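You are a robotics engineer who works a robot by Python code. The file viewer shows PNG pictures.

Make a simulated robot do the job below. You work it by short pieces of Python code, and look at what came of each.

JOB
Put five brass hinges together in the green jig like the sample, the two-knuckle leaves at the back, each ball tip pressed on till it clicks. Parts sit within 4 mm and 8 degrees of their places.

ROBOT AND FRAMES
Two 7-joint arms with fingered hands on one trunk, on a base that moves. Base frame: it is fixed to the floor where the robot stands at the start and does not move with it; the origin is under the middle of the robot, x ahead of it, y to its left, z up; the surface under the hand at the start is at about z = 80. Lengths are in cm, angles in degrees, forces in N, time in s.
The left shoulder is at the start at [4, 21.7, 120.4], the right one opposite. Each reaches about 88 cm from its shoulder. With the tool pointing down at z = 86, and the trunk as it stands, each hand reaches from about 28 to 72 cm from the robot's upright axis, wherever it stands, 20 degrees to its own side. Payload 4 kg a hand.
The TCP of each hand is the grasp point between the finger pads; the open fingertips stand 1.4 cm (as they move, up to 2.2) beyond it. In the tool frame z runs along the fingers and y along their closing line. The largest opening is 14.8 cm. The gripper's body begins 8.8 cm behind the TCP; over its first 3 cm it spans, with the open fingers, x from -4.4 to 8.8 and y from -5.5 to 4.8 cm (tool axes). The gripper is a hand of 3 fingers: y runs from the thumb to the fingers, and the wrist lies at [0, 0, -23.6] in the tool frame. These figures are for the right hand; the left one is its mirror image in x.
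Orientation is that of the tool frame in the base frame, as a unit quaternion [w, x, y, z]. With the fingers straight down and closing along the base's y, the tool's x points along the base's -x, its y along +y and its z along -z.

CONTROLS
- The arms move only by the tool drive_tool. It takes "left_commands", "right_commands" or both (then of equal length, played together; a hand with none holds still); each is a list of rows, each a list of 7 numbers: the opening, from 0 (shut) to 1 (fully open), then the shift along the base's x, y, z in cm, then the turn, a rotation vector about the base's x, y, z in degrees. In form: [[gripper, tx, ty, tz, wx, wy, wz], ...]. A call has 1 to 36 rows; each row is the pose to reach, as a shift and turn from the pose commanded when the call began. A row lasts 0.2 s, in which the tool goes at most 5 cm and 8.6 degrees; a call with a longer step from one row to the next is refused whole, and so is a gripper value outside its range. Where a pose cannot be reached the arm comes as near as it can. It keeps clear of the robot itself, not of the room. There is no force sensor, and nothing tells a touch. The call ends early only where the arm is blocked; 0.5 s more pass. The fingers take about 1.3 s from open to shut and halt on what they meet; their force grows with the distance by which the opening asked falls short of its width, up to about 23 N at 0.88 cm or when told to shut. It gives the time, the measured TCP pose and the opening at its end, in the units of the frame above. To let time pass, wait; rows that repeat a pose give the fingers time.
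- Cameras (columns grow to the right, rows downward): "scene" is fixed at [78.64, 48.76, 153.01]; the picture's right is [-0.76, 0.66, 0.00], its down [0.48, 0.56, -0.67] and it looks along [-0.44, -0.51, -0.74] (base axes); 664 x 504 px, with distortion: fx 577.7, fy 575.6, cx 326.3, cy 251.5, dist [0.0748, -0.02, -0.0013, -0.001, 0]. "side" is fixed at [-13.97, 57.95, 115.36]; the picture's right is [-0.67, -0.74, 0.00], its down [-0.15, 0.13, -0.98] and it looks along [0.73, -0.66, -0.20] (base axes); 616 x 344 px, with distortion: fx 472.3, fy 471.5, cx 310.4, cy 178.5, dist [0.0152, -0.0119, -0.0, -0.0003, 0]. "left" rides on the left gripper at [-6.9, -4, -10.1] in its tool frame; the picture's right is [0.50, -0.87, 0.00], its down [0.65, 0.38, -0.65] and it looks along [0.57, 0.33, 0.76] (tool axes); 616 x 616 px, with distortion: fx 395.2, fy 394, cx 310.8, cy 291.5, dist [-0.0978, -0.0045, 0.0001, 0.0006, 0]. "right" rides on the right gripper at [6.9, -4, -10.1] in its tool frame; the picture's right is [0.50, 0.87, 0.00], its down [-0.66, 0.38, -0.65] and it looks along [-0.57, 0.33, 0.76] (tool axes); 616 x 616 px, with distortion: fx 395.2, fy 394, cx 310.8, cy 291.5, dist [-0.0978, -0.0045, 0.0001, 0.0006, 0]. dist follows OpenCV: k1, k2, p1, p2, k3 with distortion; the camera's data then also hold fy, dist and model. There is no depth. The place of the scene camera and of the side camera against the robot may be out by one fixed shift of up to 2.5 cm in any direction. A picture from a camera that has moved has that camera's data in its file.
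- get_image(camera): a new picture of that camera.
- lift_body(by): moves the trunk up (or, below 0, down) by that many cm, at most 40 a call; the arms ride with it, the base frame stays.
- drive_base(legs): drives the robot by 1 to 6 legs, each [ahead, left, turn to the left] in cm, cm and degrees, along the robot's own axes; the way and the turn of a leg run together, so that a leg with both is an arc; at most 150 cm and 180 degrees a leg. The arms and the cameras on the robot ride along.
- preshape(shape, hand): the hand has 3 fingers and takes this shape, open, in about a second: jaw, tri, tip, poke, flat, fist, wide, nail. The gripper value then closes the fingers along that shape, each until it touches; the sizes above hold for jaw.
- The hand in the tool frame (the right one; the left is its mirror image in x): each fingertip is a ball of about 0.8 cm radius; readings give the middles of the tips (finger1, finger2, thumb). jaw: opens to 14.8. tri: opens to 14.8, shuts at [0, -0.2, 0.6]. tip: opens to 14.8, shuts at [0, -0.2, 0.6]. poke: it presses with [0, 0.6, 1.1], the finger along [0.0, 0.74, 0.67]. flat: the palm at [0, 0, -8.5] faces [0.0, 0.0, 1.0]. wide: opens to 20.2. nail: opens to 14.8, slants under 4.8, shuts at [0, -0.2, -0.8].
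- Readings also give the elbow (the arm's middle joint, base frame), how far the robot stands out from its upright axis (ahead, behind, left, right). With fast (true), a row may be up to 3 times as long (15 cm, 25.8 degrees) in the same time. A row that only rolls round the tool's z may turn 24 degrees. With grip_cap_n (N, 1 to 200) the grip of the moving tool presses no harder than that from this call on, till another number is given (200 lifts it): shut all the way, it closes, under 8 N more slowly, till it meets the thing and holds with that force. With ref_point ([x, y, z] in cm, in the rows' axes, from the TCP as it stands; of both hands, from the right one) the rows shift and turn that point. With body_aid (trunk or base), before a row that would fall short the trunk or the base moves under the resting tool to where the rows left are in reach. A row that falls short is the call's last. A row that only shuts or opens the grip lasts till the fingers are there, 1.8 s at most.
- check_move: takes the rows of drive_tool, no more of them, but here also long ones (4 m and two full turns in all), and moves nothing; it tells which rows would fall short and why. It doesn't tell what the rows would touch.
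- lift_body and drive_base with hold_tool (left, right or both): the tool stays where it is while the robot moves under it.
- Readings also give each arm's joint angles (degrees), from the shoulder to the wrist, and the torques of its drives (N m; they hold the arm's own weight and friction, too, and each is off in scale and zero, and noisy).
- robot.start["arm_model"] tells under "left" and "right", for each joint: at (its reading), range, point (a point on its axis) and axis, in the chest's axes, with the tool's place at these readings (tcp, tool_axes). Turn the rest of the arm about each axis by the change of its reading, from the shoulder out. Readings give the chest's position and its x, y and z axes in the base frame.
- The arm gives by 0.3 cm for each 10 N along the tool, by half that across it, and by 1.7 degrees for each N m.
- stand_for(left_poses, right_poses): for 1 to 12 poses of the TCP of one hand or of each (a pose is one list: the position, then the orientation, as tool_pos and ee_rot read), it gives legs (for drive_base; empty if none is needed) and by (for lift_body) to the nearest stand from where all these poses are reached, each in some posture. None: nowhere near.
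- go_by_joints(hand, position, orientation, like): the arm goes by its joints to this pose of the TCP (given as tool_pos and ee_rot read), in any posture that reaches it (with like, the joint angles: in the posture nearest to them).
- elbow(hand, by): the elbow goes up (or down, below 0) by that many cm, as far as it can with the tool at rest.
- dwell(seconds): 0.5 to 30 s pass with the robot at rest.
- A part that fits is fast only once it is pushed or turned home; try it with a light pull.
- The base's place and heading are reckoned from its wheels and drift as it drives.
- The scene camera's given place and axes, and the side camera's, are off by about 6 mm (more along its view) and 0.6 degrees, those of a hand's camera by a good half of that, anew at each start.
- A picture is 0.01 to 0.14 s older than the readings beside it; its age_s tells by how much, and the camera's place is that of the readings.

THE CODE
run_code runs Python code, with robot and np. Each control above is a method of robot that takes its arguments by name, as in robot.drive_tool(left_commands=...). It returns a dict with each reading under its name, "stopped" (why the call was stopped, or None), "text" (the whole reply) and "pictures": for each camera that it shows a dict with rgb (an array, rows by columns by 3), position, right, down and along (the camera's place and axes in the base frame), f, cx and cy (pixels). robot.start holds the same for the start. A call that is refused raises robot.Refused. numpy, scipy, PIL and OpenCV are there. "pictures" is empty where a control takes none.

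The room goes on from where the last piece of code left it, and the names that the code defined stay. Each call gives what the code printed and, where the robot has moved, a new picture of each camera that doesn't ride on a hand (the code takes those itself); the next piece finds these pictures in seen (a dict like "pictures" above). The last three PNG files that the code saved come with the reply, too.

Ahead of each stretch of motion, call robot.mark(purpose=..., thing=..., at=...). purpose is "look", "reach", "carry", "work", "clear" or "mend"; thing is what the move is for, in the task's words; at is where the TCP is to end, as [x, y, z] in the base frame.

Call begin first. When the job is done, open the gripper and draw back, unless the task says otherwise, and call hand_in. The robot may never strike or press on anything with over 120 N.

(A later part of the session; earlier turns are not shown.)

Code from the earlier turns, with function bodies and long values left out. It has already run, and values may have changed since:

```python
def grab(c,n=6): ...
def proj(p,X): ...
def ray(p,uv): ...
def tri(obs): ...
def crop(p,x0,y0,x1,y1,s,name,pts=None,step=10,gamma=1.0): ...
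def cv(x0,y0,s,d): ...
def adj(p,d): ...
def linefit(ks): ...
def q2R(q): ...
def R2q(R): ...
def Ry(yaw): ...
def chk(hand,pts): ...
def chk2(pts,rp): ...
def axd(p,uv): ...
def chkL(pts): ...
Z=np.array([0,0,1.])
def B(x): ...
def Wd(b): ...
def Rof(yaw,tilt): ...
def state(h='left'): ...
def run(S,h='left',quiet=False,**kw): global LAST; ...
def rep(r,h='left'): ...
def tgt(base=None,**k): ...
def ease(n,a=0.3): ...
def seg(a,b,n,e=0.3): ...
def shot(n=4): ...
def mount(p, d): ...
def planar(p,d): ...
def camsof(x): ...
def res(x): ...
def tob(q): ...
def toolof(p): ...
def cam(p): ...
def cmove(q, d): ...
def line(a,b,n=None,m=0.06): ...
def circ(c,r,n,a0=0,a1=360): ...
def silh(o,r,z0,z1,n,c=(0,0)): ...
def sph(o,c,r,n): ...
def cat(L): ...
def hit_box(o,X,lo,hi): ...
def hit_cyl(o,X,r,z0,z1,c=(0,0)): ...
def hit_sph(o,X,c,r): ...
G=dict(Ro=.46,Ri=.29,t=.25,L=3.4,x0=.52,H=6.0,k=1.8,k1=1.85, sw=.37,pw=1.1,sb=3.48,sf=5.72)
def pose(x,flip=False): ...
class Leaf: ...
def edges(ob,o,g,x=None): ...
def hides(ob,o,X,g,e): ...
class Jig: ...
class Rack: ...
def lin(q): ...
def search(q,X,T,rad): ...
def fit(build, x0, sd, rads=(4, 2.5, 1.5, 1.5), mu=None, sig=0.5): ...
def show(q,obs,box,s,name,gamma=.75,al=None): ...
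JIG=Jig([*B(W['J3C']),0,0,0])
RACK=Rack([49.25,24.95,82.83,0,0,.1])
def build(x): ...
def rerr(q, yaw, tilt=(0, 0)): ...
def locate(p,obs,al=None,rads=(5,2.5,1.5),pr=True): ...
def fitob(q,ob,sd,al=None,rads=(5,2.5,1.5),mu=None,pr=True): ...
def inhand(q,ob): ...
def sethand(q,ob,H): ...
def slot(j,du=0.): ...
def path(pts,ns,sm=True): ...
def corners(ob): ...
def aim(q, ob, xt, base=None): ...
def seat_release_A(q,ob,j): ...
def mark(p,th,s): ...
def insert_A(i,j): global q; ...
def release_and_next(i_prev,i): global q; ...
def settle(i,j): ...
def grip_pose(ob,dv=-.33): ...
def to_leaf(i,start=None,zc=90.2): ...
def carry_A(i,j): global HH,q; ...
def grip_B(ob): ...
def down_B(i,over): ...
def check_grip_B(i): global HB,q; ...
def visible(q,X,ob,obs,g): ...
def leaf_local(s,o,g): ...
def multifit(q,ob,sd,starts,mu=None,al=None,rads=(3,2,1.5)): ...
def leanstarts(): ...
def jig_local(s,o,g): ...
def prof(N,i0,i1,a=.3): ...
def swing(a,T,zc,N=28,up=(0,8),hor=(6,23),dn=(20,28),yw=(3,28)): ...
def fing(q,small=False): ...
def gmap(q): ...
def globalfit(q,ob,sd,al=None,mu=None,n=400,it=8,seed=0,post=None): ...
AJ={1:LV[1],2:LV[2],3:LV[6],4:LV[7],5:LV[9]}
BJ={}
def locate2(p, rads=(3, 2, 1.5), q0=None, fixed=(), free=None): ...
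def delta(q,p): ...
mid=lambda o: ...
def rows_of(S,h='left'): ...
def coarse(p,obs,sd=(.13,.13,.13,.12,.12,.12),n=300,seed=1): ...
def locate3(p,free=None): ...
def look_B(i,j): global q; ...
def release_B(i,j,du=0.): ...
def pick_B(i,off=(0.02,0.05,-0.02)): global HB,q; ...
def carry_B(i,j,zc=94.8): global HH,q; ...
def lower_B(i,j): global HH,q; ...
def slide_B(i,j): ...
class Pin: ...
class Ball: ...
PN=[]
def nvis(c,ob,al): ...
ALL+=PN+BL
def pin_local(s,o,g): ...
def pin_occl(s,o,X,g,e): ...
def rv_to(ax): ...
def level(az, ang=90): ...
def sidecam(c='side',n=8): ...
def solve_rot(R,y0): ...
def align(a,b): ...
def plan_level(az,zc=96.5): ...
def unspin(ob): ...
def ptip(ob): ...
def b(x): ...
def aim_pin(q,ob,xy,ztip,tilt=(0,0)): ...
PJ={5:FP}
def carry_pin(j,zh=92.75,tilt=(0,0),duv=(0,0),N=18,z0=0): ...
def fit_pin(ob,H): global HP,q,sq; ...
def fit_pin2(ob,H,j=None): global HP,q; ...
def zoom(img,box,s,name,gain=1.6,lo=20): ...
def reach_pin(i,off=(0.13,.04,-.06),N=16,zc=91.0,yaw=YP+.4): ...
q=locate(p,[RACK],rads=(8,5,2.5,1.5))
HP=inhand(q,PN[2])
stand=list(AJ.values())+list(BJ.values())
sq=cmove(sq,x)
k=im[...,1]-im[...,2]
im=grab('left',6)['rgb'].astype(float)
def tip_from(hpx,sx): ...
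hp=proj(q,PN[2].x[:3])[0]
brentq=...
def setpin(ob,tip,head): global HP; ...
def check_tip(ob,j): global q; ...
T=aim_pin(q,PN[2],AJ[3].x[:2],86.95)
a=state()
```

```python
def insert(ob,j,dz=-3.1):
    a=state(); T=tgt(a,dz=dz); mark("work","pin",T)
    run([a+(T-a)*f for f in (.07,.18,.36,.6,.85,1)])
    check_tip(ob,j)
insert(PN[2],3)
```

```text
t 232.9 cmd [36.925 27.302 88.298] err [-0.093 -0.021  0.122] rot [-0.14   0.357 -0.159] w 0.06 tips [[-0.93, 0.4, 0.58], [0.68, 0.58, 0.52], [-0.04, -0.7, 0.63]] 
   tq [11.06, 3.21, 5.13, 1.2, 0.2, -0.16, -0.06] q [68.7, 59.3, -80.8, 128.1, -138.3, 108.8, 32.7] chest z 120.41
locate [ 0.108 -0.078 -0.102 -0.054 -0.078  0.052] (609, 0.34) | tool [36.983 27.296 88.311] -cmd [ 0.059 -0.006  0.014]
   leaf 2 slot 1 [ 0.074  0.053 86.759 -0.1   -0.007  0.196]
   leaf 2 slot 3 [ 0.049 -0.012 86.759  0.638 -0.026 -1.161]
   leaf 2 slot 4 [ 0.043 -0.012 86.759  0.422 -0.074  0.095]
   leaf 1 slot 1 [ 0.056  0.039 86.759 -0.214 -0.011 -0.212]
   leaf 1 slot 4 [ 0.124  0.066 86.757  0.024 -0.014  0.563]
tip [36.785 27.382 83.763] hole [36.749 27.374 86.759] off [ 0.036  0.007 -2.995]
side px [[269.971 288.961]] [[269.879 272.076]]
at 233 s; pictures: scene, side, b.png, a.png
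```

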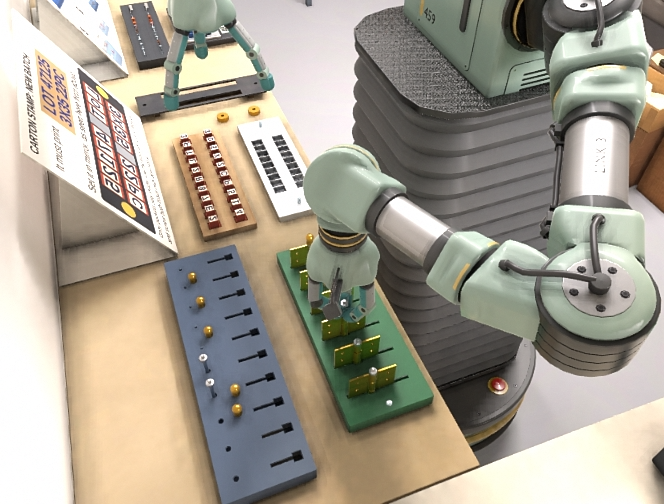

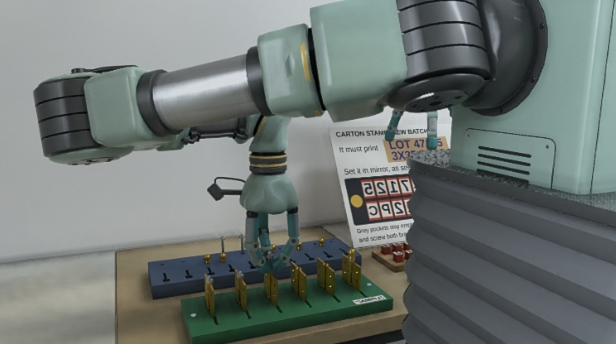

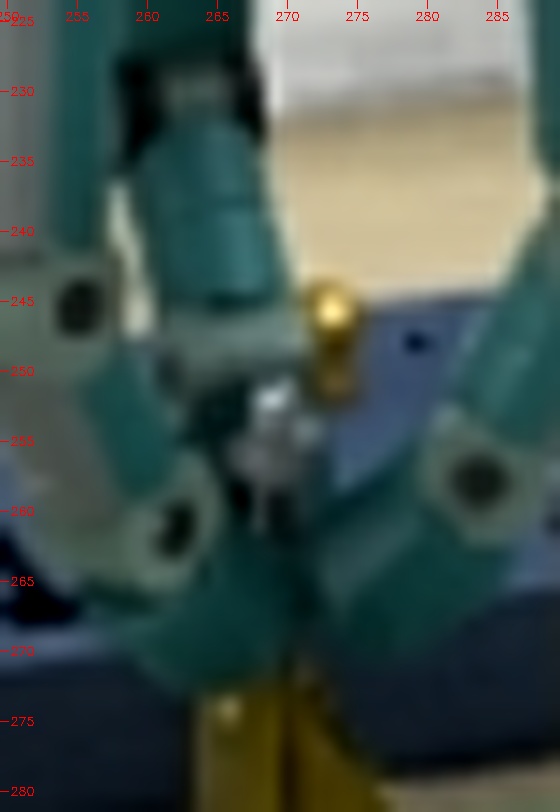

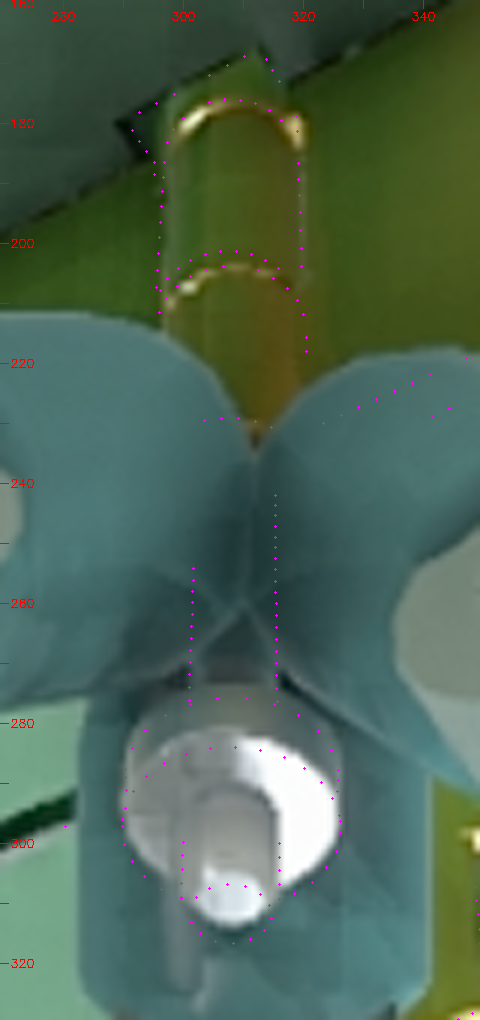

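```python
def letgo(ob,j):
    global q
    a=state(); mark("clear","pin",tgt(a,dz=1))
    run([tgt(a,w=1.2),tgt(a,w=2.4,dz=.2),tgt(a,w=2.4,dz=.9)])
    p=shot(); q=cam(p); ob.x=np.r_[AJ[j].x[:2],87.13,0,0,0]; q=locate3(p); globalfit(q,ob,[.08,.08,.1,1,1,.001]); show(q,ALL,(250,140,370,320),5,'a.png')
    ob.x=np.r_[AJ[j].x[:2],87.13,0,0,0]; PJ[j]=ob
    sp=grab('side',16); u,v=proj(sq,AJ[j].x[:3])[0].round().astype(int); zoom(sp['rgb'],(u-40,v-25,u+30,v+35),11,'b.png')
letgo(PN[2],3)
```

```text
t 234.6 cmd [36.925 27.302 89.198] err [-0.153  0.053  0.152] rot [-0.14   0.357 -0.159] w 2.28 tips [[-1.75, 1.02, 0.58], [1.69, 1.03, 0.61], [-0.06, -1.98, 0.55]] 
   tq [11.72, 3.76, 5.71, 1.42, 0.27, 0.03, -0.07] q [69.8, 59.6, -80.4, 128.6, -137.4, 109.9, 32.4] chest z 120.41
locate [ 0.18  -0.049 -0.    -0.167 -0.072  0.067] (772, 0.33) | tool [36.956 27.333 89.134] -cmd [ 0.031  0.032 -0.064]
   leaf 2 slot 1 [ 0.077  0.042 86.76   0.805 -0.015  0.146]
   leaf 2 slot 2 [ 0.045  0.053 86.759  0.419  0.005  0.018]
   leaf 2 slot 3 [ 0.049  0.019 86.759 -0.401 -0.035 -0.18 ]
   leaf 2 slot 4 [ 0.051 -0.029 86.759  0.565  0.035  0.2  ]
   leaf 1 slot 1 [ 0.064  0.041 86.76   0.243 -0.063  0.306]
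   leaf 1 slot 4 [ 0.126  0.059 86.758  0.099 -0.022  0.602]
fit [36.689 27.351 87.077  0.217 -0.821 -0.   ] sd [0.021 0.035 0.06  0.713 0.693 0.001] (50, 0.37) score 46 of 54
at 235 s; pictures: scene, side, a.png, b.png
```

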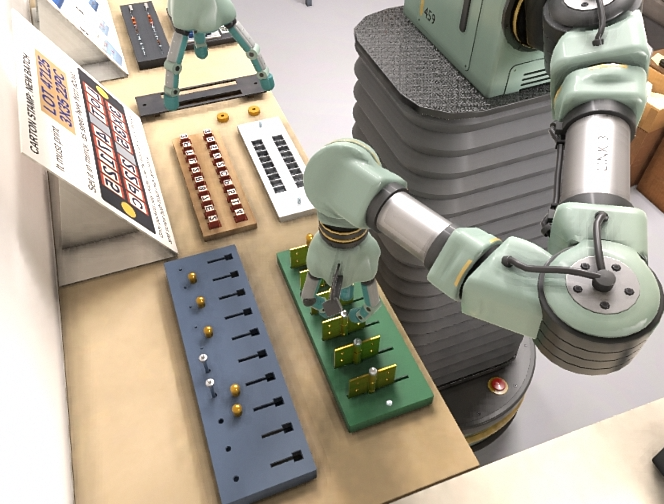

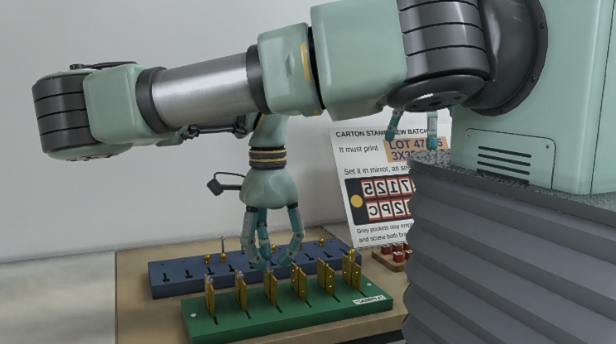

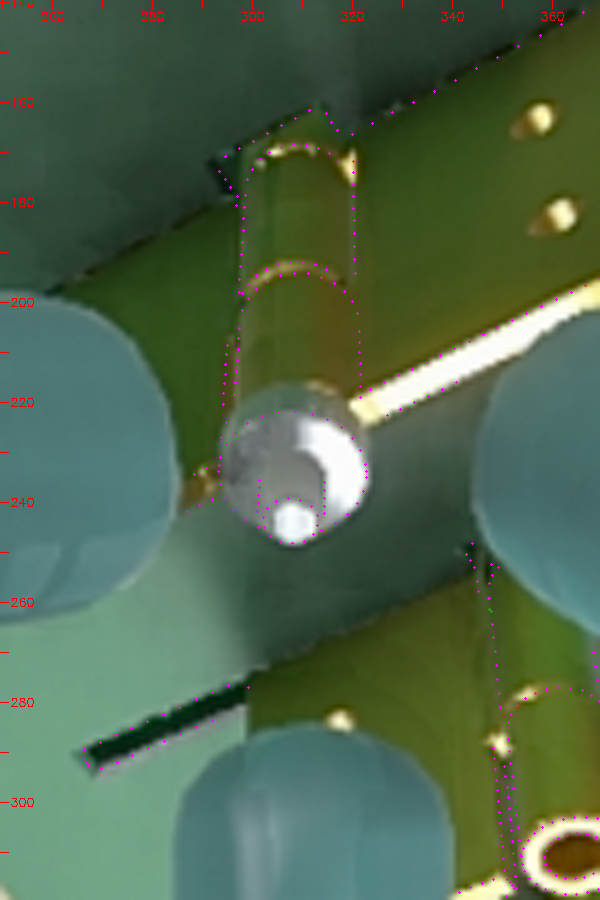

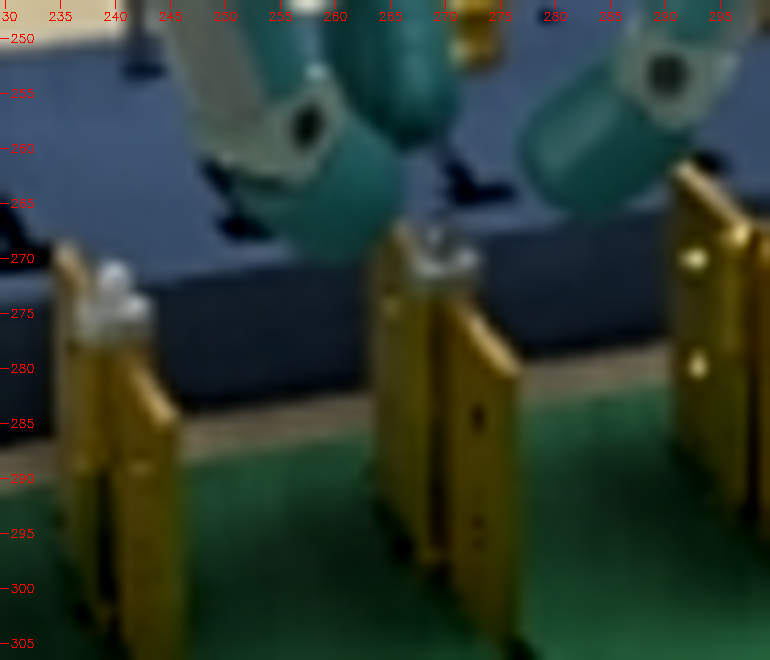

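```python
reach_pin(1,off=(-.02,.05,-.08),yaw=69,N=14)
p=shot(); q=locate(p,[RACK],rads=(8,5,2.5,1.5)); print(q['T'],inhand(q,PN[1])[0])
show(q,ALL,(200,120,420,400),4,'a.png')
```

```text
every row is in reach
t 238.8 cmd [57.245 31.037 85.5  ] err [-0.178  0.006  0.1  ] rot [-0.149  0.385 -0.03 ] w 2.31 tips [[-1.75, 1.02, 0.58], [1.69, 1.03, 0.61], [-0.06, -1.98, 0.55]] 
   tq [16.83, 2.29, 5.94, 1.05, 0.09, -0.16, 0.02] q [74.5, 41.2, -82.8, 75.4, -131.6, 101.2, 1.3] chest z 120.37
elbow [ 32.186  43.86  113.24 ]
locate [ 0.178 -0.117  0.083 -0.089 -0.005 -0.136] sd [0.005 0.005 0.012] (199, 0.34) | tool [57.344 31.    85.562] -cmd [ 0.099 -0.037  0.062]
[57.344 31.    85.562] [-0.118  0.124 -1.12 ]
at 239 s; pictures: scene, side, a.png
```

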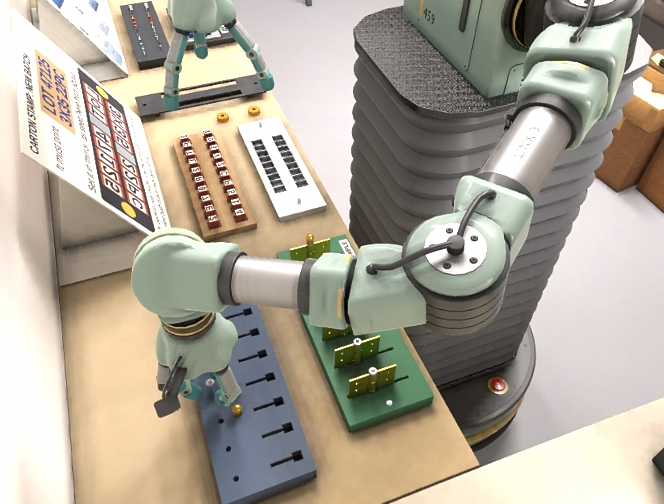

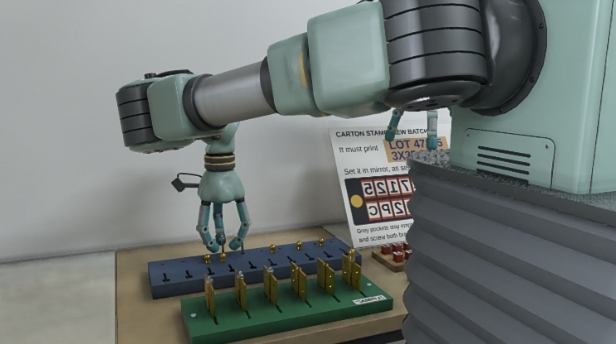

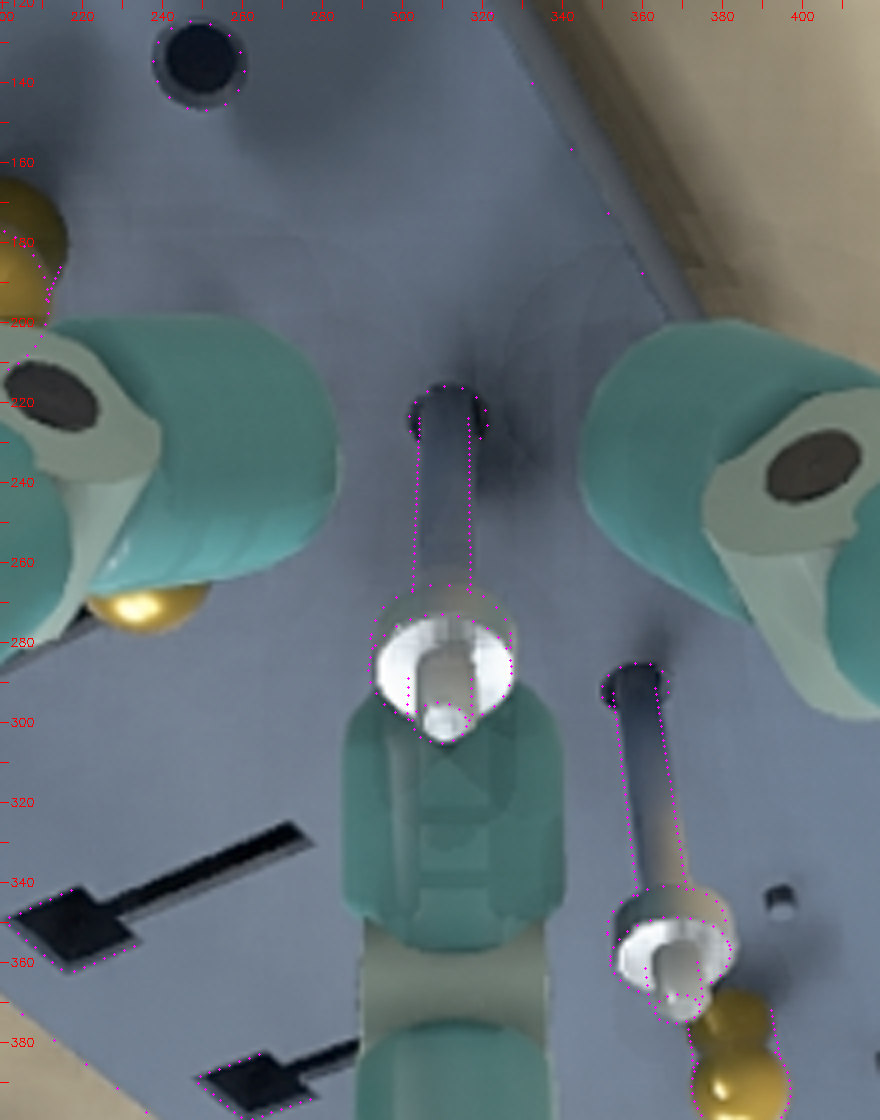

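```python
def grip_pin(i):
    global q,HP
    run([tgt(g=0)]*3,grip_cap_n=3)
    p=shot(); q=locate(p,[RACK],rads=(8,5,2.5,1.5)); x0=PN[i].x.copy()
    globalfit(q,PN[i],[.15,.15,.01,1.5,1.5,.001],n=600); HP=inhand(q,PN[i]); print(HP[0],HP[1].apply(-Z),x0)
    show(q,ALL,(260,190,360,330),6,'a.png')
grip_pin(1)
```

```text
t 240.3 cmd [57.245 31.037 85.5  ] err [-0.189  0.034  0.07 ] rot [-0.149  0.385 -0.03 ] w 0.11 tips [[-0.57, 0.33, 0.61], [1.0, 0.56, 0.63], [0.01, -0.76, 0.64]] 
   tq [17.07, 1.9, 5.85, 1.12, 0.16, -0.05, -0.01] q [74.4, 41.2, -82.8, 75.4, -131.6, 101.1, 1.4] chest z 120.37
locate [ 0.181 -0.102  0.02  -0.114 -0.011 -0.064] sd [0.007 0.005 0.015] (175, 0.35) | tool [57.329 31.04  85.468] -cmd [ 0.084  0.004 -0.032]
fit [57.093 30.728 86.683  1.118 -1.113  0.   ] sd [0.006 0.01  0.01  0.732 0.492 0.001] (65, 0.48) score 52 of 83
[ 0.322  0.238 -1.212] [-0.025 -0.025  0.999] [57.227 31.125 86.682 -1.482  0.105  0.   ]
at 240 s; pictures: scene, side, a.png
```

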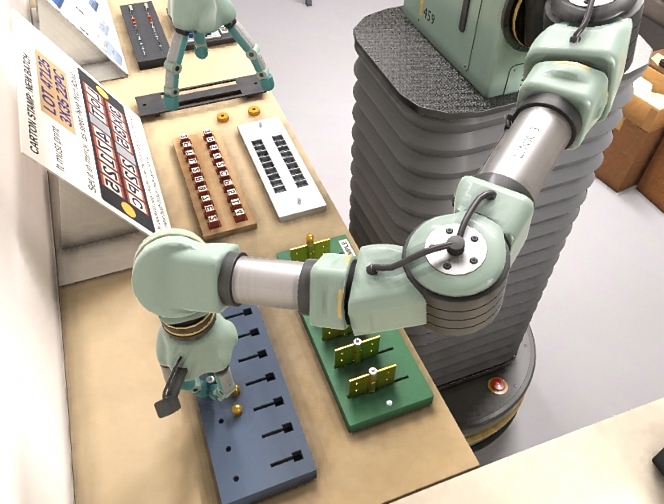

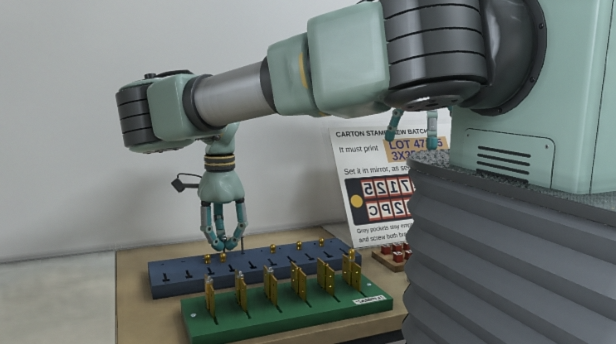

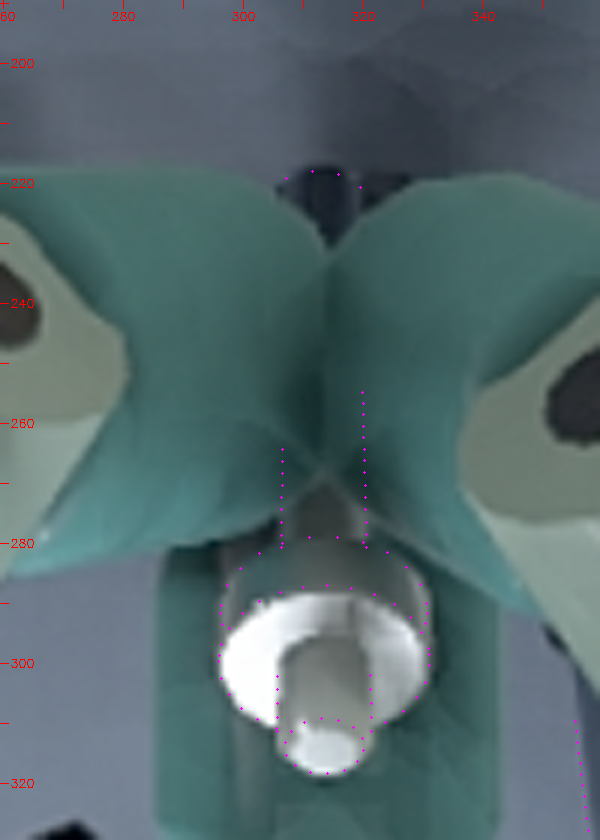

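```python
PN[1].x[3:]=[3,-1.5,0]; HP=inhand(q,PN[1])
def look_pin(ob,j):
    global sq
    fit_pin2(ob,HP)
    sq=sidecam(n=16); stand=list(AJ.values())+list(BJ.values())
    x,e,st=fit(lambda x:[(cc,o,o.x,G,ALL) for cc in [cmove(sq,x)] for o in stand+[JIG]],np.zeros(6),[.1]*3+[.03]*3,rads=(1.5,1.25)); sq=cmove(sq,x); print(x)
    u,v=proj(sq,AJ[j].x[:3])[0].round().astype(int); zoom(sq['rgb'],(u-20,v-48,u+20,v+10),18,'b.png')
    tp=ptip(ob); print('side px: hole',proj(sq,AJ[j].x[:3]),'tip',proj(sq,tp),'collar',proj(sq,ob.x[:3]-[0,0,.25]),'hand px tip',proj(q,tp),'hole',AJ[j].x)
    im=sq['rgb'].astype(float); k=im[...,1]-im[...,2]; print('cols from',u-6)
    for y in range(v-20,v-2): print(y,k[y,u-6:u+7].round().astype(int))
    im=grab('left',6)['rgb'].astype(float); a,b=proj(q,tp)[0].round().astype(int); print('hand from',a-5,b-6); print(im[b-6:b+6,a-5:a+6,0].astype(int))
carry_pin(2,zh=92.3,duv=(.1,0),N=17)
look_pin(PN[1],2)
```

```text
t 244.7 cmd [36.863 22.439 92.3  ] err [-0.115  0.033  0.07 ] rot [ 0.007  0.413 -0.254] w 0.1 tips [[-0.57, 0.33, 0.61], [0.89, 0.57, 0.57], [0.01, -0.76, 0.64]] 
   tq [11.91, 2.43, 5.11, 0.7, 0.1, -0.14, -0.01] q [74.4, 51.9, -79.4, 131.6, -137.3, 116.8, 39.0] chest z 120.16
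locate [ 0.098 -0.073 -0.039 -0.142 -0.102  0.112] (513, 0.38) | tool [36.87  22.476 92.319] -cmd [0.007 0.038 0.019]
   leaf 2 slot 2 [ 0.028  0.044 86.757  0.676  0.016 -0.411]
   leaf 2 slot 3 [ 0.06  -0.003 86.76  -0.261  0.022  0.148]
   leaf 1 slot 2 [-0.047  0.035 86.759  0.12  -0.031  0.581]
expected [36.637 22.156 93.533  3.227 -1.559  0.   ] tip [36.802 22.496 87.495]
fit [36.617 22.238 93.526 -0.166 -2.311 -0.   ] sd [0.016 0.029 0.037 0.16  0.113 0.001] (93, 0.46) score 77 of 124
in hand [ 0.24   0.258 -1.205] [ 0.001 -0.044  0.999] tip [36.861 22.22  87.481] tool [36.87  22.476 92.319]
[ 0.012 -0.021 -0.     0.02  -0.017 -0.002]
side px: hole [[298.023 267.894]] tip [[298.952 263.43 ]] collar [[299.399 230.985]] hand px tip [[316.048 201.482]] hole [36.746 22.43  86.757  0.676  0.016 -0.198]
cols from 292
248 [-17 -16 -14  -9  -1   7   9  10   7   0  -9 -16 -18]
249 [-18 -17 -16 -13  -5   2   6   7   4  -4 -12 -16 -18]
250 [-18 -18 -17 -16 -10  -4   3   4   1  -8 -14 -17 -18]
251 [-19 -19 -18 -18 -14  -6   2   4  -2  -9 -15 -18 -18]
252 [-19 -19 -18 -18 -15  -8   2   4  -2 -10 -16 -17 -17]
253 [-19 -19 -18 -18 -15  -7   2   4  -1  -9 -15 -17 -16]
254 [-19 -19 -18 -18 -15  -8   2   5  -1  -9 -15 -17 -16]
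255 [-18 -18 -19 -18 -15  -8   2   5  -1  -9 -15 -16 -16]
256 [-18 -18 -17 -18 -15  -8   2   5   0  -9 -15 -17 -17]
257 [-18 -18 -18 -17 -14  -7   2   5   0 -10 -15 -17 -17]
258 [-16 -17 -17 -17 -14  -7   3   6   0  -9 -16 -16 -17]
259 [-11 -13 -16 -16 -13  -6   4   6   0  -9 -15 -16 -17]
260 [ -2  -6 -11 -14 -13  -6   3   6   0  -9 -15 -17 -18]
261 [ 12   5  -3 -11 -13  -7   1   5  -2 -10 -15 -17 -17]
262 [ 23  17   5  -7 -11  -9  -3   0  -4 -11 -15 -17 -16]
263 [ 26  26  15   1  -8 -10  -7  -5  -8 -12 -14 -14 -14]
264 [ 23  27  23  13   1  -6  -8  -8 -10 -12 -13 -12 -12]
265 [ 20  26  28  24  14   4  -3  -7  -8 -10 -10 -10  -9]
hand from 311 195
[[ 55  57  56  66  59 113 194 234 255 253 179]
 [ 46  47  60 140 125 174 251 255 255 237 107]
 [ 78  87 126 185 218 244 255 253 232  91  54]
 [212 216 229 244 252 254 252 236 179  58  50]
 [253 254 254 255 253 246 209 141  88  46  51]
 [249 246 236 236 188 154 122  68  42  43  50]
 [165 162 153 156 105  74  70  56  44  44  49]
 [ 50  54  66  80  79  79  79  72  53  44  46]
 [ 54  65  79  82  83  82  80  78  70  50  44]
 [ 70  80  84  83  82  82  80  78  76  64  47]
 [ 82  81  82  81  80  80  78  77  75  73  57]
 [ 82  80  80  79  79  78  76  75  74  73  62]]
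at 245 s; pictures: scene, side, a.png, b.png
```

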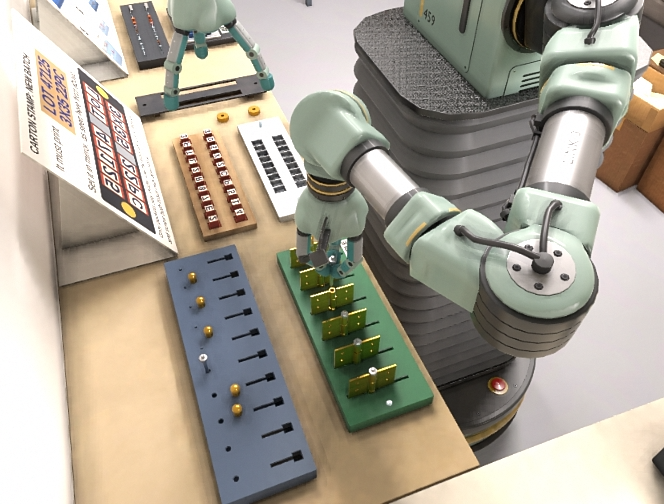

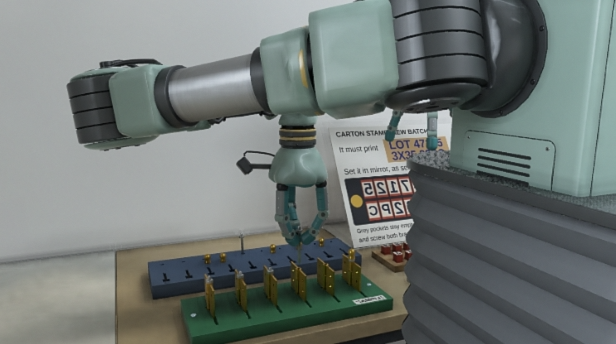

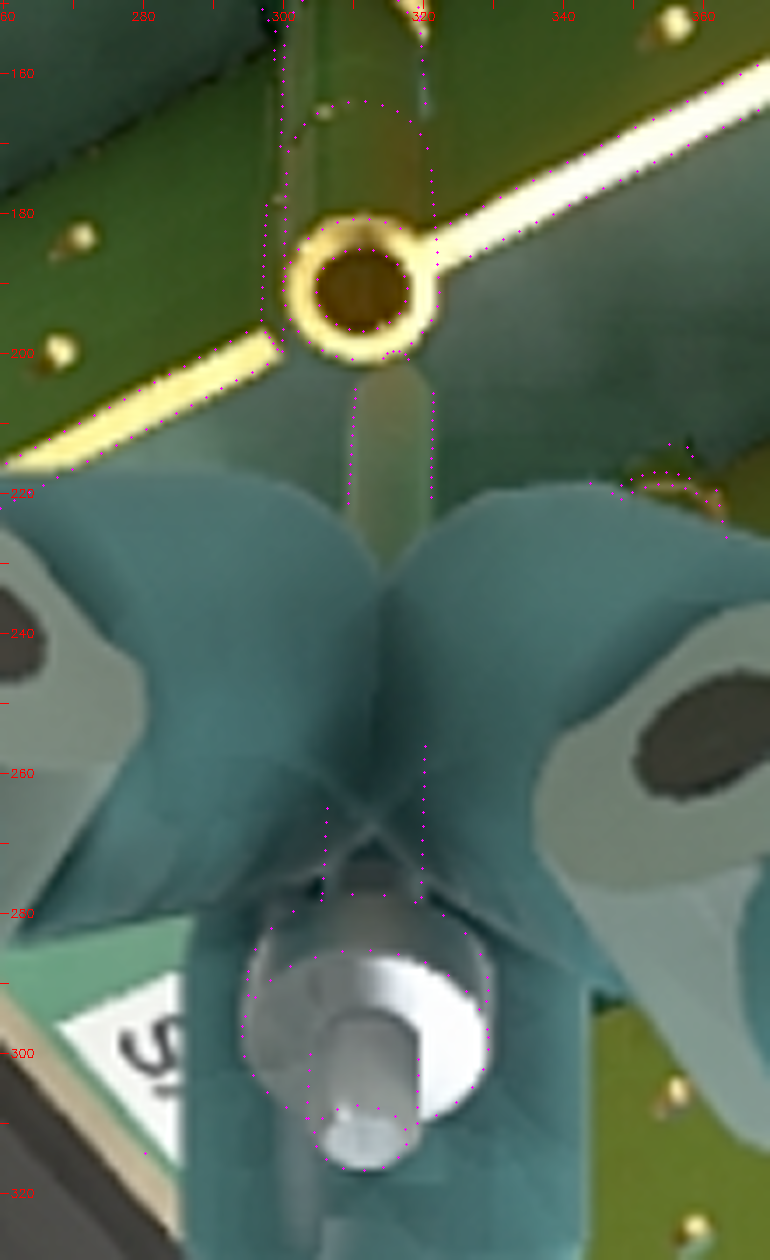

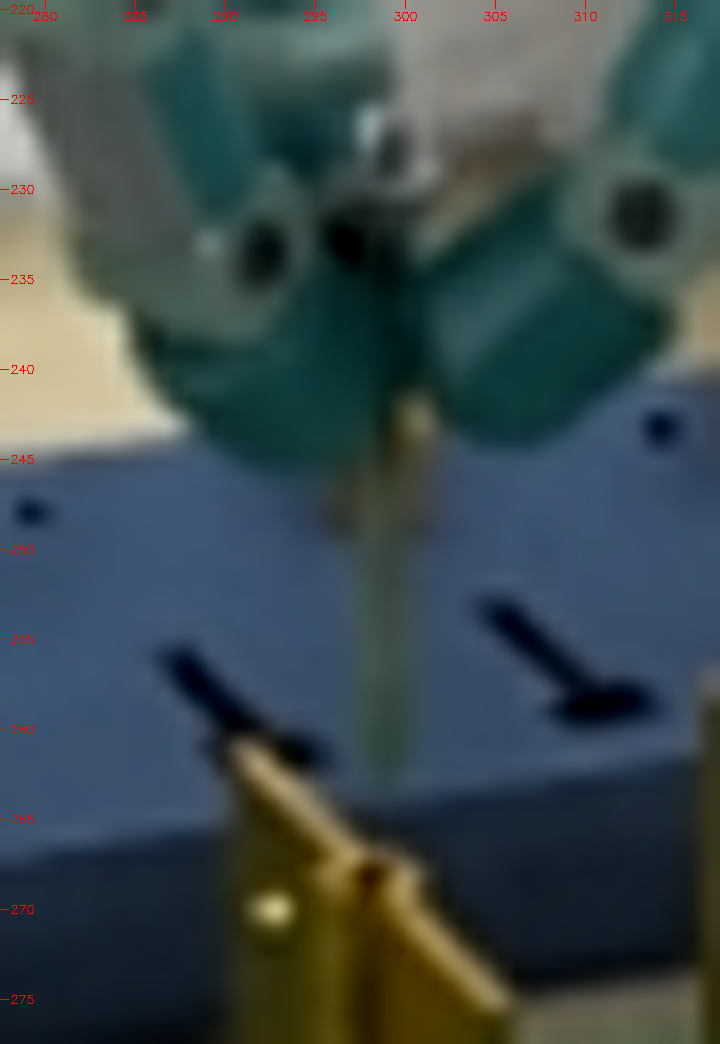

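```python
def head_at(ob,tip):
    d=ray(q,proj(q,ob.x[:3])[0])[0]; t=brentq(lambda t:np.linalg.norm(q['position']+d*t-tip)-G['pl'],9,14); return q['position']+d*t
tp,res=tri([(q,np.array([315.6,202.3])),(sq,np.array([298.85,262.7]))]); print(tp,res,tip_from([315.6,202.3],298.85))
hd=head_at(PN[1],tp); print(hd,proj(sq,hd))
setpin(PN[1],tp,hd)
T=aim_pin(q,PN[1],AJ[2].x[:2]+[-.01,0],86.95); print(T)
a=state(); mark("carry","pin",tgt(T,dz=-3.3))
run([a+(T-a)*f for f in (.35,.8,1)])
check_tip(PN[1],2)
```

```text
[36.856 22.247 87.607] [array([0.1, 0.2]), array([-0. ,  0.1])] [36.851 22.243 87.58 ]
[36.674 22.338 93.654] [[298.712 228.772]]
[36.674 22.338 93.654 -0.863 -1.722  0.   ] [ 0.14   0.202 -1.334] [ 0.013 -0.033  0.999]
[36.886 22.551 91.643 70.05   0.863  1.722  0.   ]
t 245.8 cmd [36.886 22.551 91.643] err [-0.184 -0.096  0.127] rot [ 0.078 -0.145 -0.416] w 0.16 tips [[-0.61, 0.41, 0.56], [1.04, 0.49, 0.61], [0.01, -0.76, 0.64]] 
   tq [12.04, 1.89, 5.31, 1.22, 0.1, -0.02, -0.01] q [74.3, 51.2, -80.4, 130.3, -137.6, 117.2, 38.4] chest z 120.16
locate [ 0.115 -0.111  0.016 -0.131 -0.145 -0.   ] (569, 0.35) | tool [36.948 22.562 91.601] -cmd [ 0.062  0.011 -0.042]
   leaf 2 slot 2 [ 0.032  0.046 86.755  0.169 -0.01  -0.421]
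   leaf 2 slot 3 [ 0.046 -0.006 86.76  -0.223  0.006  0.122]
   leaf 1 slot 2 [-0.041  0.028 86.759 -0.027  0.019  0.447]
   leaf 1 slot 3 [ 0.054  0.018 86.76   0.218 -0.013 -0.067]
tip [36.833 22.406 86.887] hole [36.75  22.433 86.755] off [ 0.083 -0.027  0.132]
side px [[297.979 266.959]] [[298.002 267.896]]
at 246 s; pictures: scene, side, b.png, a.png
```

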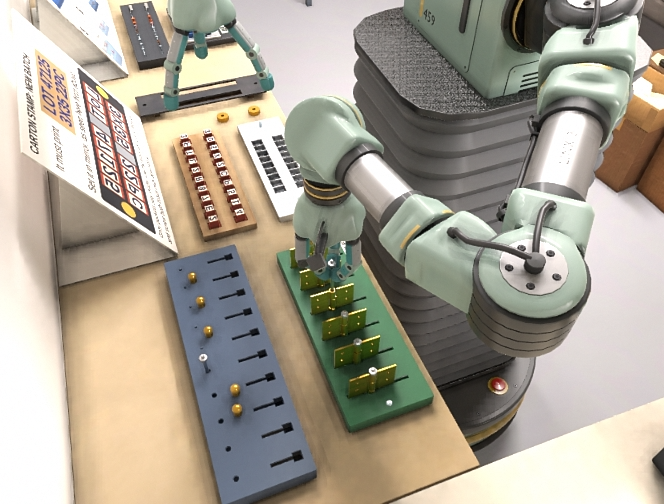

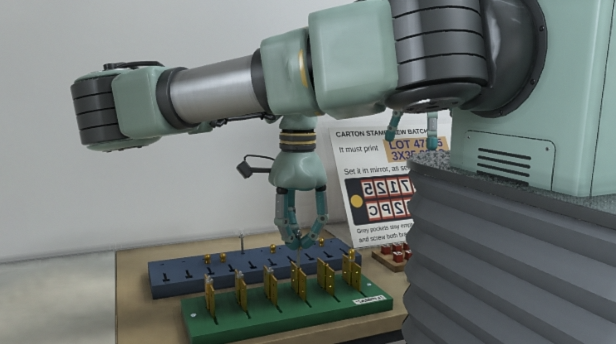

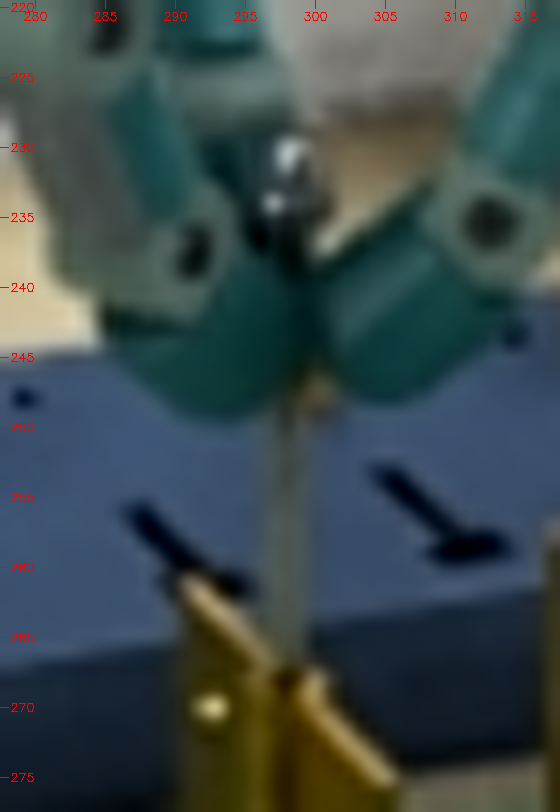

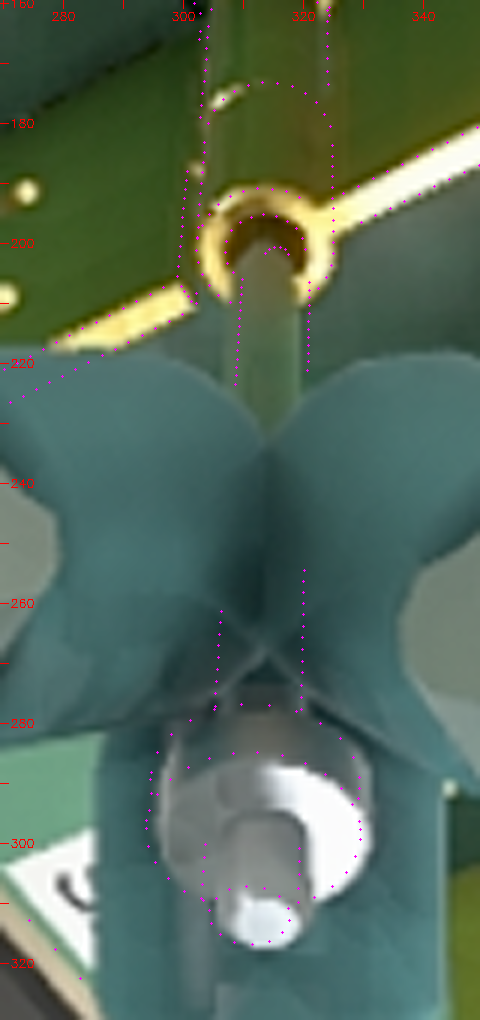

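```python
insert(PN[1],2,dz=-3.25)
```

```text
t 247.6 cmd [36.886 22.551 88.393] err [-0.131 -0.066  0.197] rot [ 0.078 -0.145 -0.416] w 0.17 tips [[-0.64, 0.31, 0.56], [0.88, 0.51, 0.5], [0.02, -0.84, 0.59]] 
   tq [11.96, 2.23, 5.41, 1.02, 0.14, -0.12, -0.03] q [70.3, 51.1, -82.1, 129.0, -140.8, 113.8, 39.1] chest z 120.16
locate [ 0.046  0.019  0.    -0.072 -0.086  0.044] (432, 0.38) | tool [36.846 22.621 88.441] -cmd [-0.04   0.071  0.048]
   leaf 2 slot 2 [ 0.02   0.033 86.757 -0.257 -0.025  0.022]
   leaf 2 slot 3 [ 0.038  0.002 86.758 -0.359  0.029  0.035]
   leaf 1 slot 3 [ 0.06   0.029 86.759  0.063 -0.025 -0.045]
tip [36.731 22.463 83.728] hole [36.738 22.419 86.757] off [-0.007  0.044 -3.029]
side px [[297.866 284.757]] [[298.105 267.903]]
at 248 s; pictures: scene, side, b.png, a.png
```

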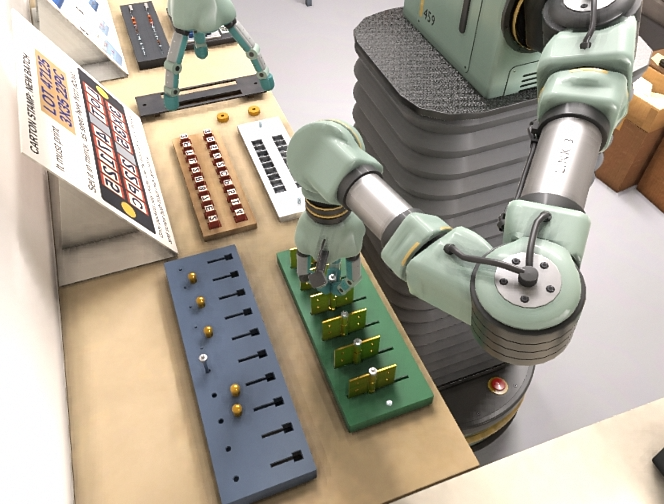

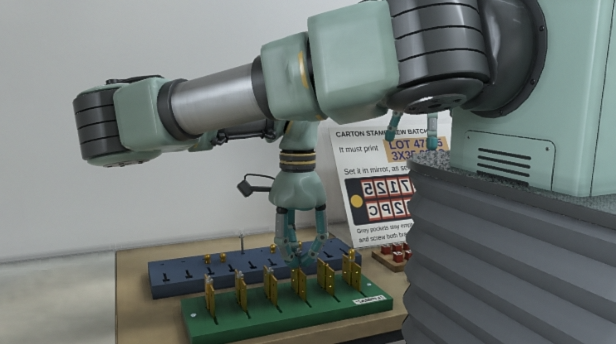

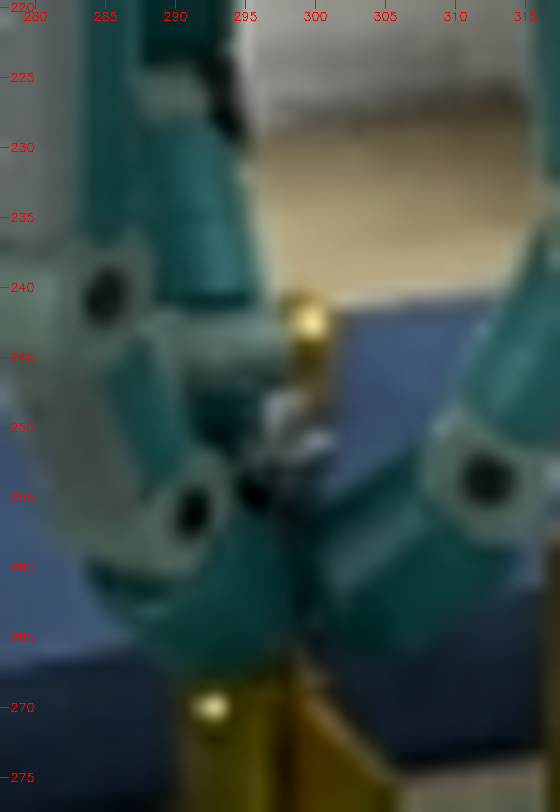

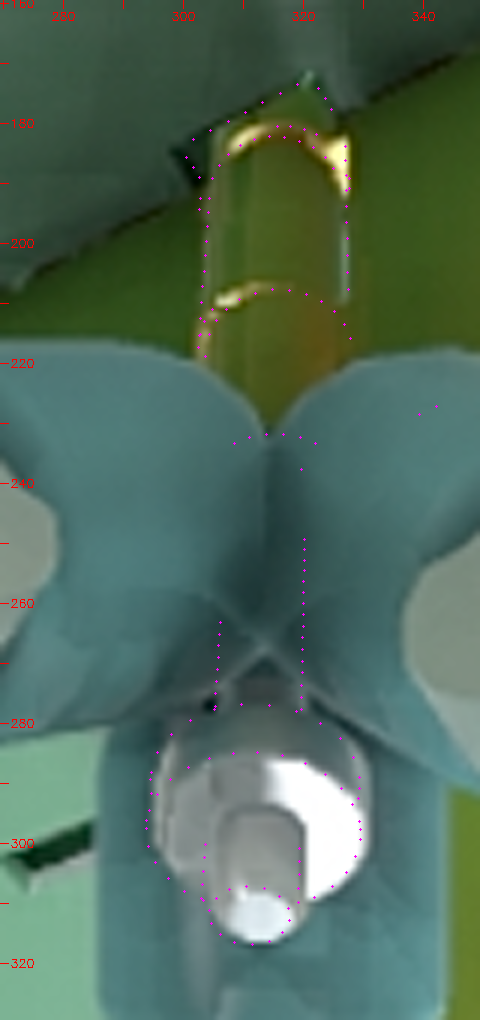

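```python
letgo(PN[1],2)
```

```text
t 249.3 cmd [36.886 22.551 89.293] err [-0.194  0.103  0.007] rot [ 0.078 -0.145 -0.416] w 2.47 tips [[-1.71, 1.0, 0.68], [1.63, 1.0, 0.6], [-0.04, -2.03, 0.56]] 
   tq [12.71, 2.85, 5.56, 1.5, 0.29, 0.01, -0.08] q [71.2, 51.2, -81.7, 129.6, -140.0, 114.6, 39.0] chest z 120.16
locate [ 0.06  -0.013 -0.095 -0.063 -0.093  0.065] (532, 0.33) | tool [36.85  22.608 89.18 ] -cmd [-0.036  0.057 -0.113]
   leaf 2 slot 1 [ 0.054  0.029 86.759  0.287  0.006 -0.022]
   leaf 2 slot 2 [ 0.004  0.042 86.76  -0.663 -0.027 -0.075]
   leaf 2 slot 3 [ 0.032  0.003 86.759 -0.293  0.028  0.107]
   leaf 1 slot 3 [ 0.06   0.033 86.759  0.06  -0.025  0.1  ]
fit [36.644 22.386 87.069  0.385 -1.255 -0.   ] sd [0.021 0.034 0.06  0.69  0.663 0.001] (51, 0.4) score 50 of 59
at 249 s; pictures: scene, side, a.png, b.png
```

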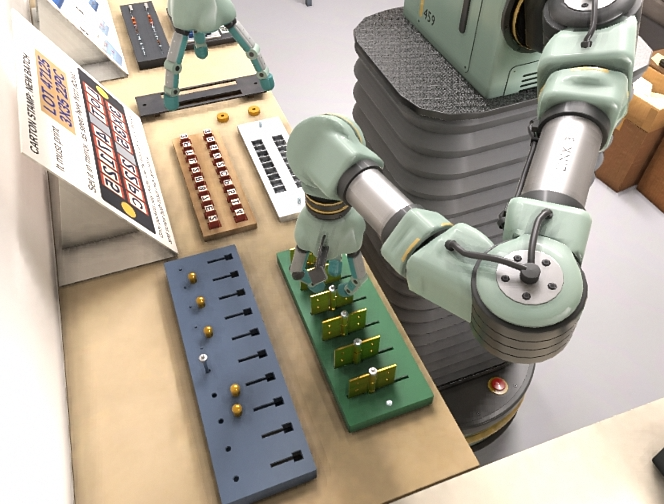

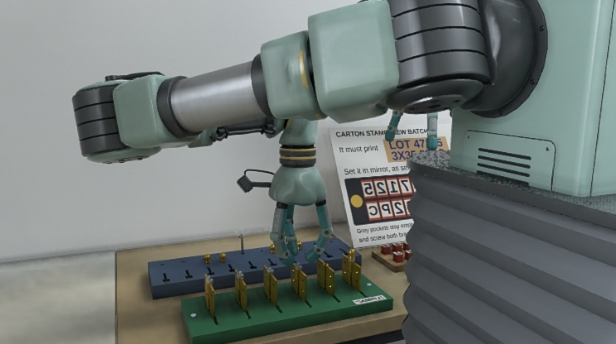

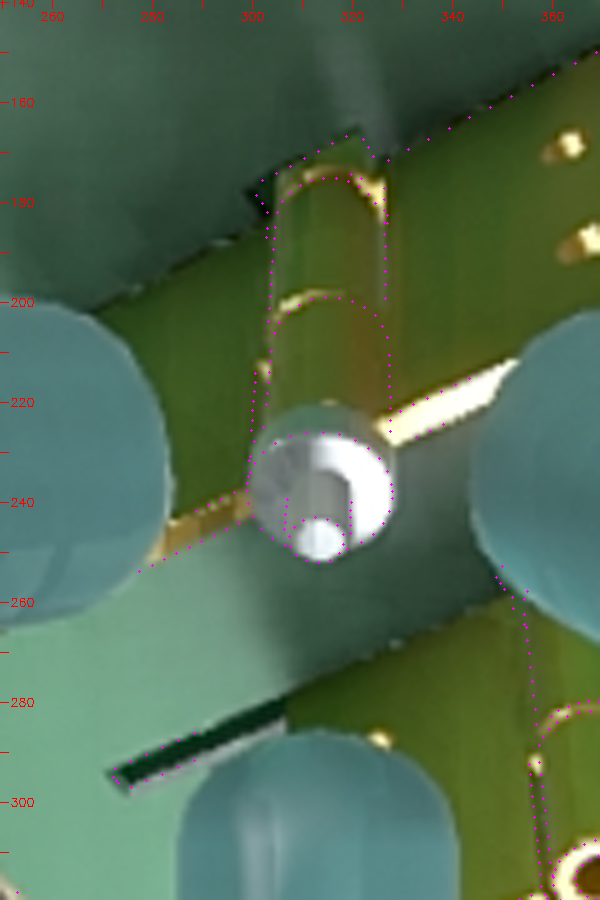

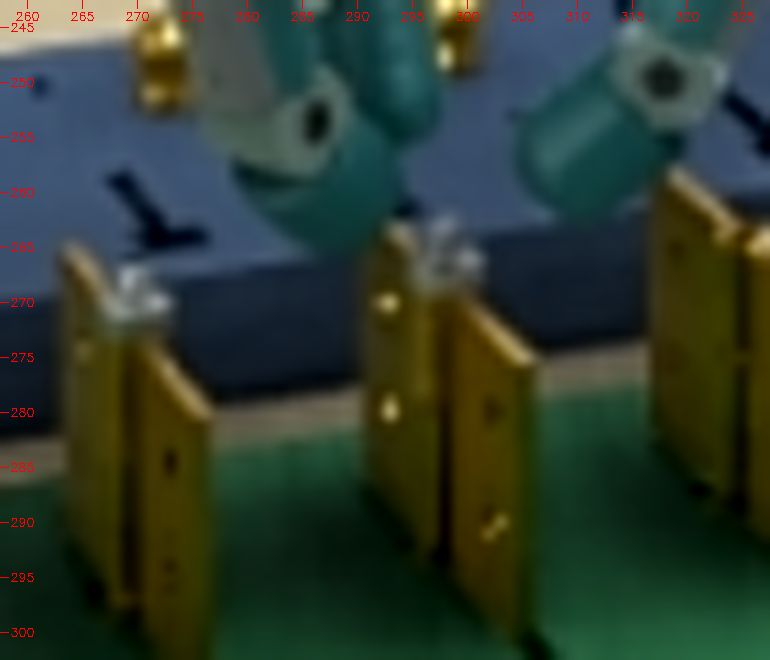

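```python
print([ (j['range']) for j in robot.start['arm_model']['left']['joints']] if 'joints' in robot.start['arm_model']['left'] else robot.start['arm_model']['left'])
reach_pin(0,off=(-.02,0,-.06),yaw=70,N=14)
p=shot(); q=locate(p,[RACK],rads=(8,5,2.5,1.5)); print(q['T'],inhand(q,PN[0])[0])
show(q,ALL,(200,120,440,440),4,'a.png')
```

```text
{'at': [110.31, 48.21, -103.08, 92.32, -113.12, 111.74, -83.66], 'range': [[-66.0, 170.0], [-23.0, 147.0], [-147.0, 147.0], [2.0, 144.0], [-164.0, 164.0], [-164.0, 164.0], [-172.0, 172.0]], 'point': [[3.43, 14.54, 0.11], [3.43, 21.55, 0.12], [10.27, 29.72, 2.69], [28.5, 46.83, 8.82], [36.98, 42.95, 9.83], [50.84, 30.13, 10.46], [50.89, 30.14, 4.96]], 'axis': [[0.0, -1.0, -0.0009], [-0.3515, -0.0008, 0.9362], [-0.6238, -0.7454, -0.2349], [0.1844, 0.1517, -0.9711], [-0.7336, 0.6788, -0.0333], [0.0913, 0.8601, 0.5018], [-0.0087, -0.001, 1.0]], 'slides': [False, False, False, False, False, False, False], 'tcp': [51.05, 30.16, -13.11], 'tool_axes': [[-1.0, 0.0, -0.0087], [0.0, 1.0, 0.001], [0.0087, 0.001, -1.0]]}
every row is in reach
t 253.5 cmd [57.274 27.089 85.48 ] err [ 0.003  0.106 -0.01 ] rot [-0.319 -0.058 -0.363] w 2.48 tips [[-1.71, 1.0, 0.68], [1.63, 1.0, 0.6], [-0.04, -2.03, 0.56]] 
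   tq [17.13, 1.42, 5.93, 0.86, 0.1, -0.19, 0.03] q [74.7, 38.0, -83.1, 77.4, -132.7, 101.8, 7.2] chest z 120.15
elbow [ 33.056  42.178 112.56 ]
locate [ 0.177 -0.076 -0.07   0.01  -0.062 -0.05 ] sd [0.005 0.005 0.014] (162, 0.32) | tool [57.383 27.119 85.475] -cmd [ 0.108  0.029 -0.005]
[57.383 27.119 85.475] [-0.007  0.117 -1.226]
at 254 s; pictures: scene, side, a.png
```

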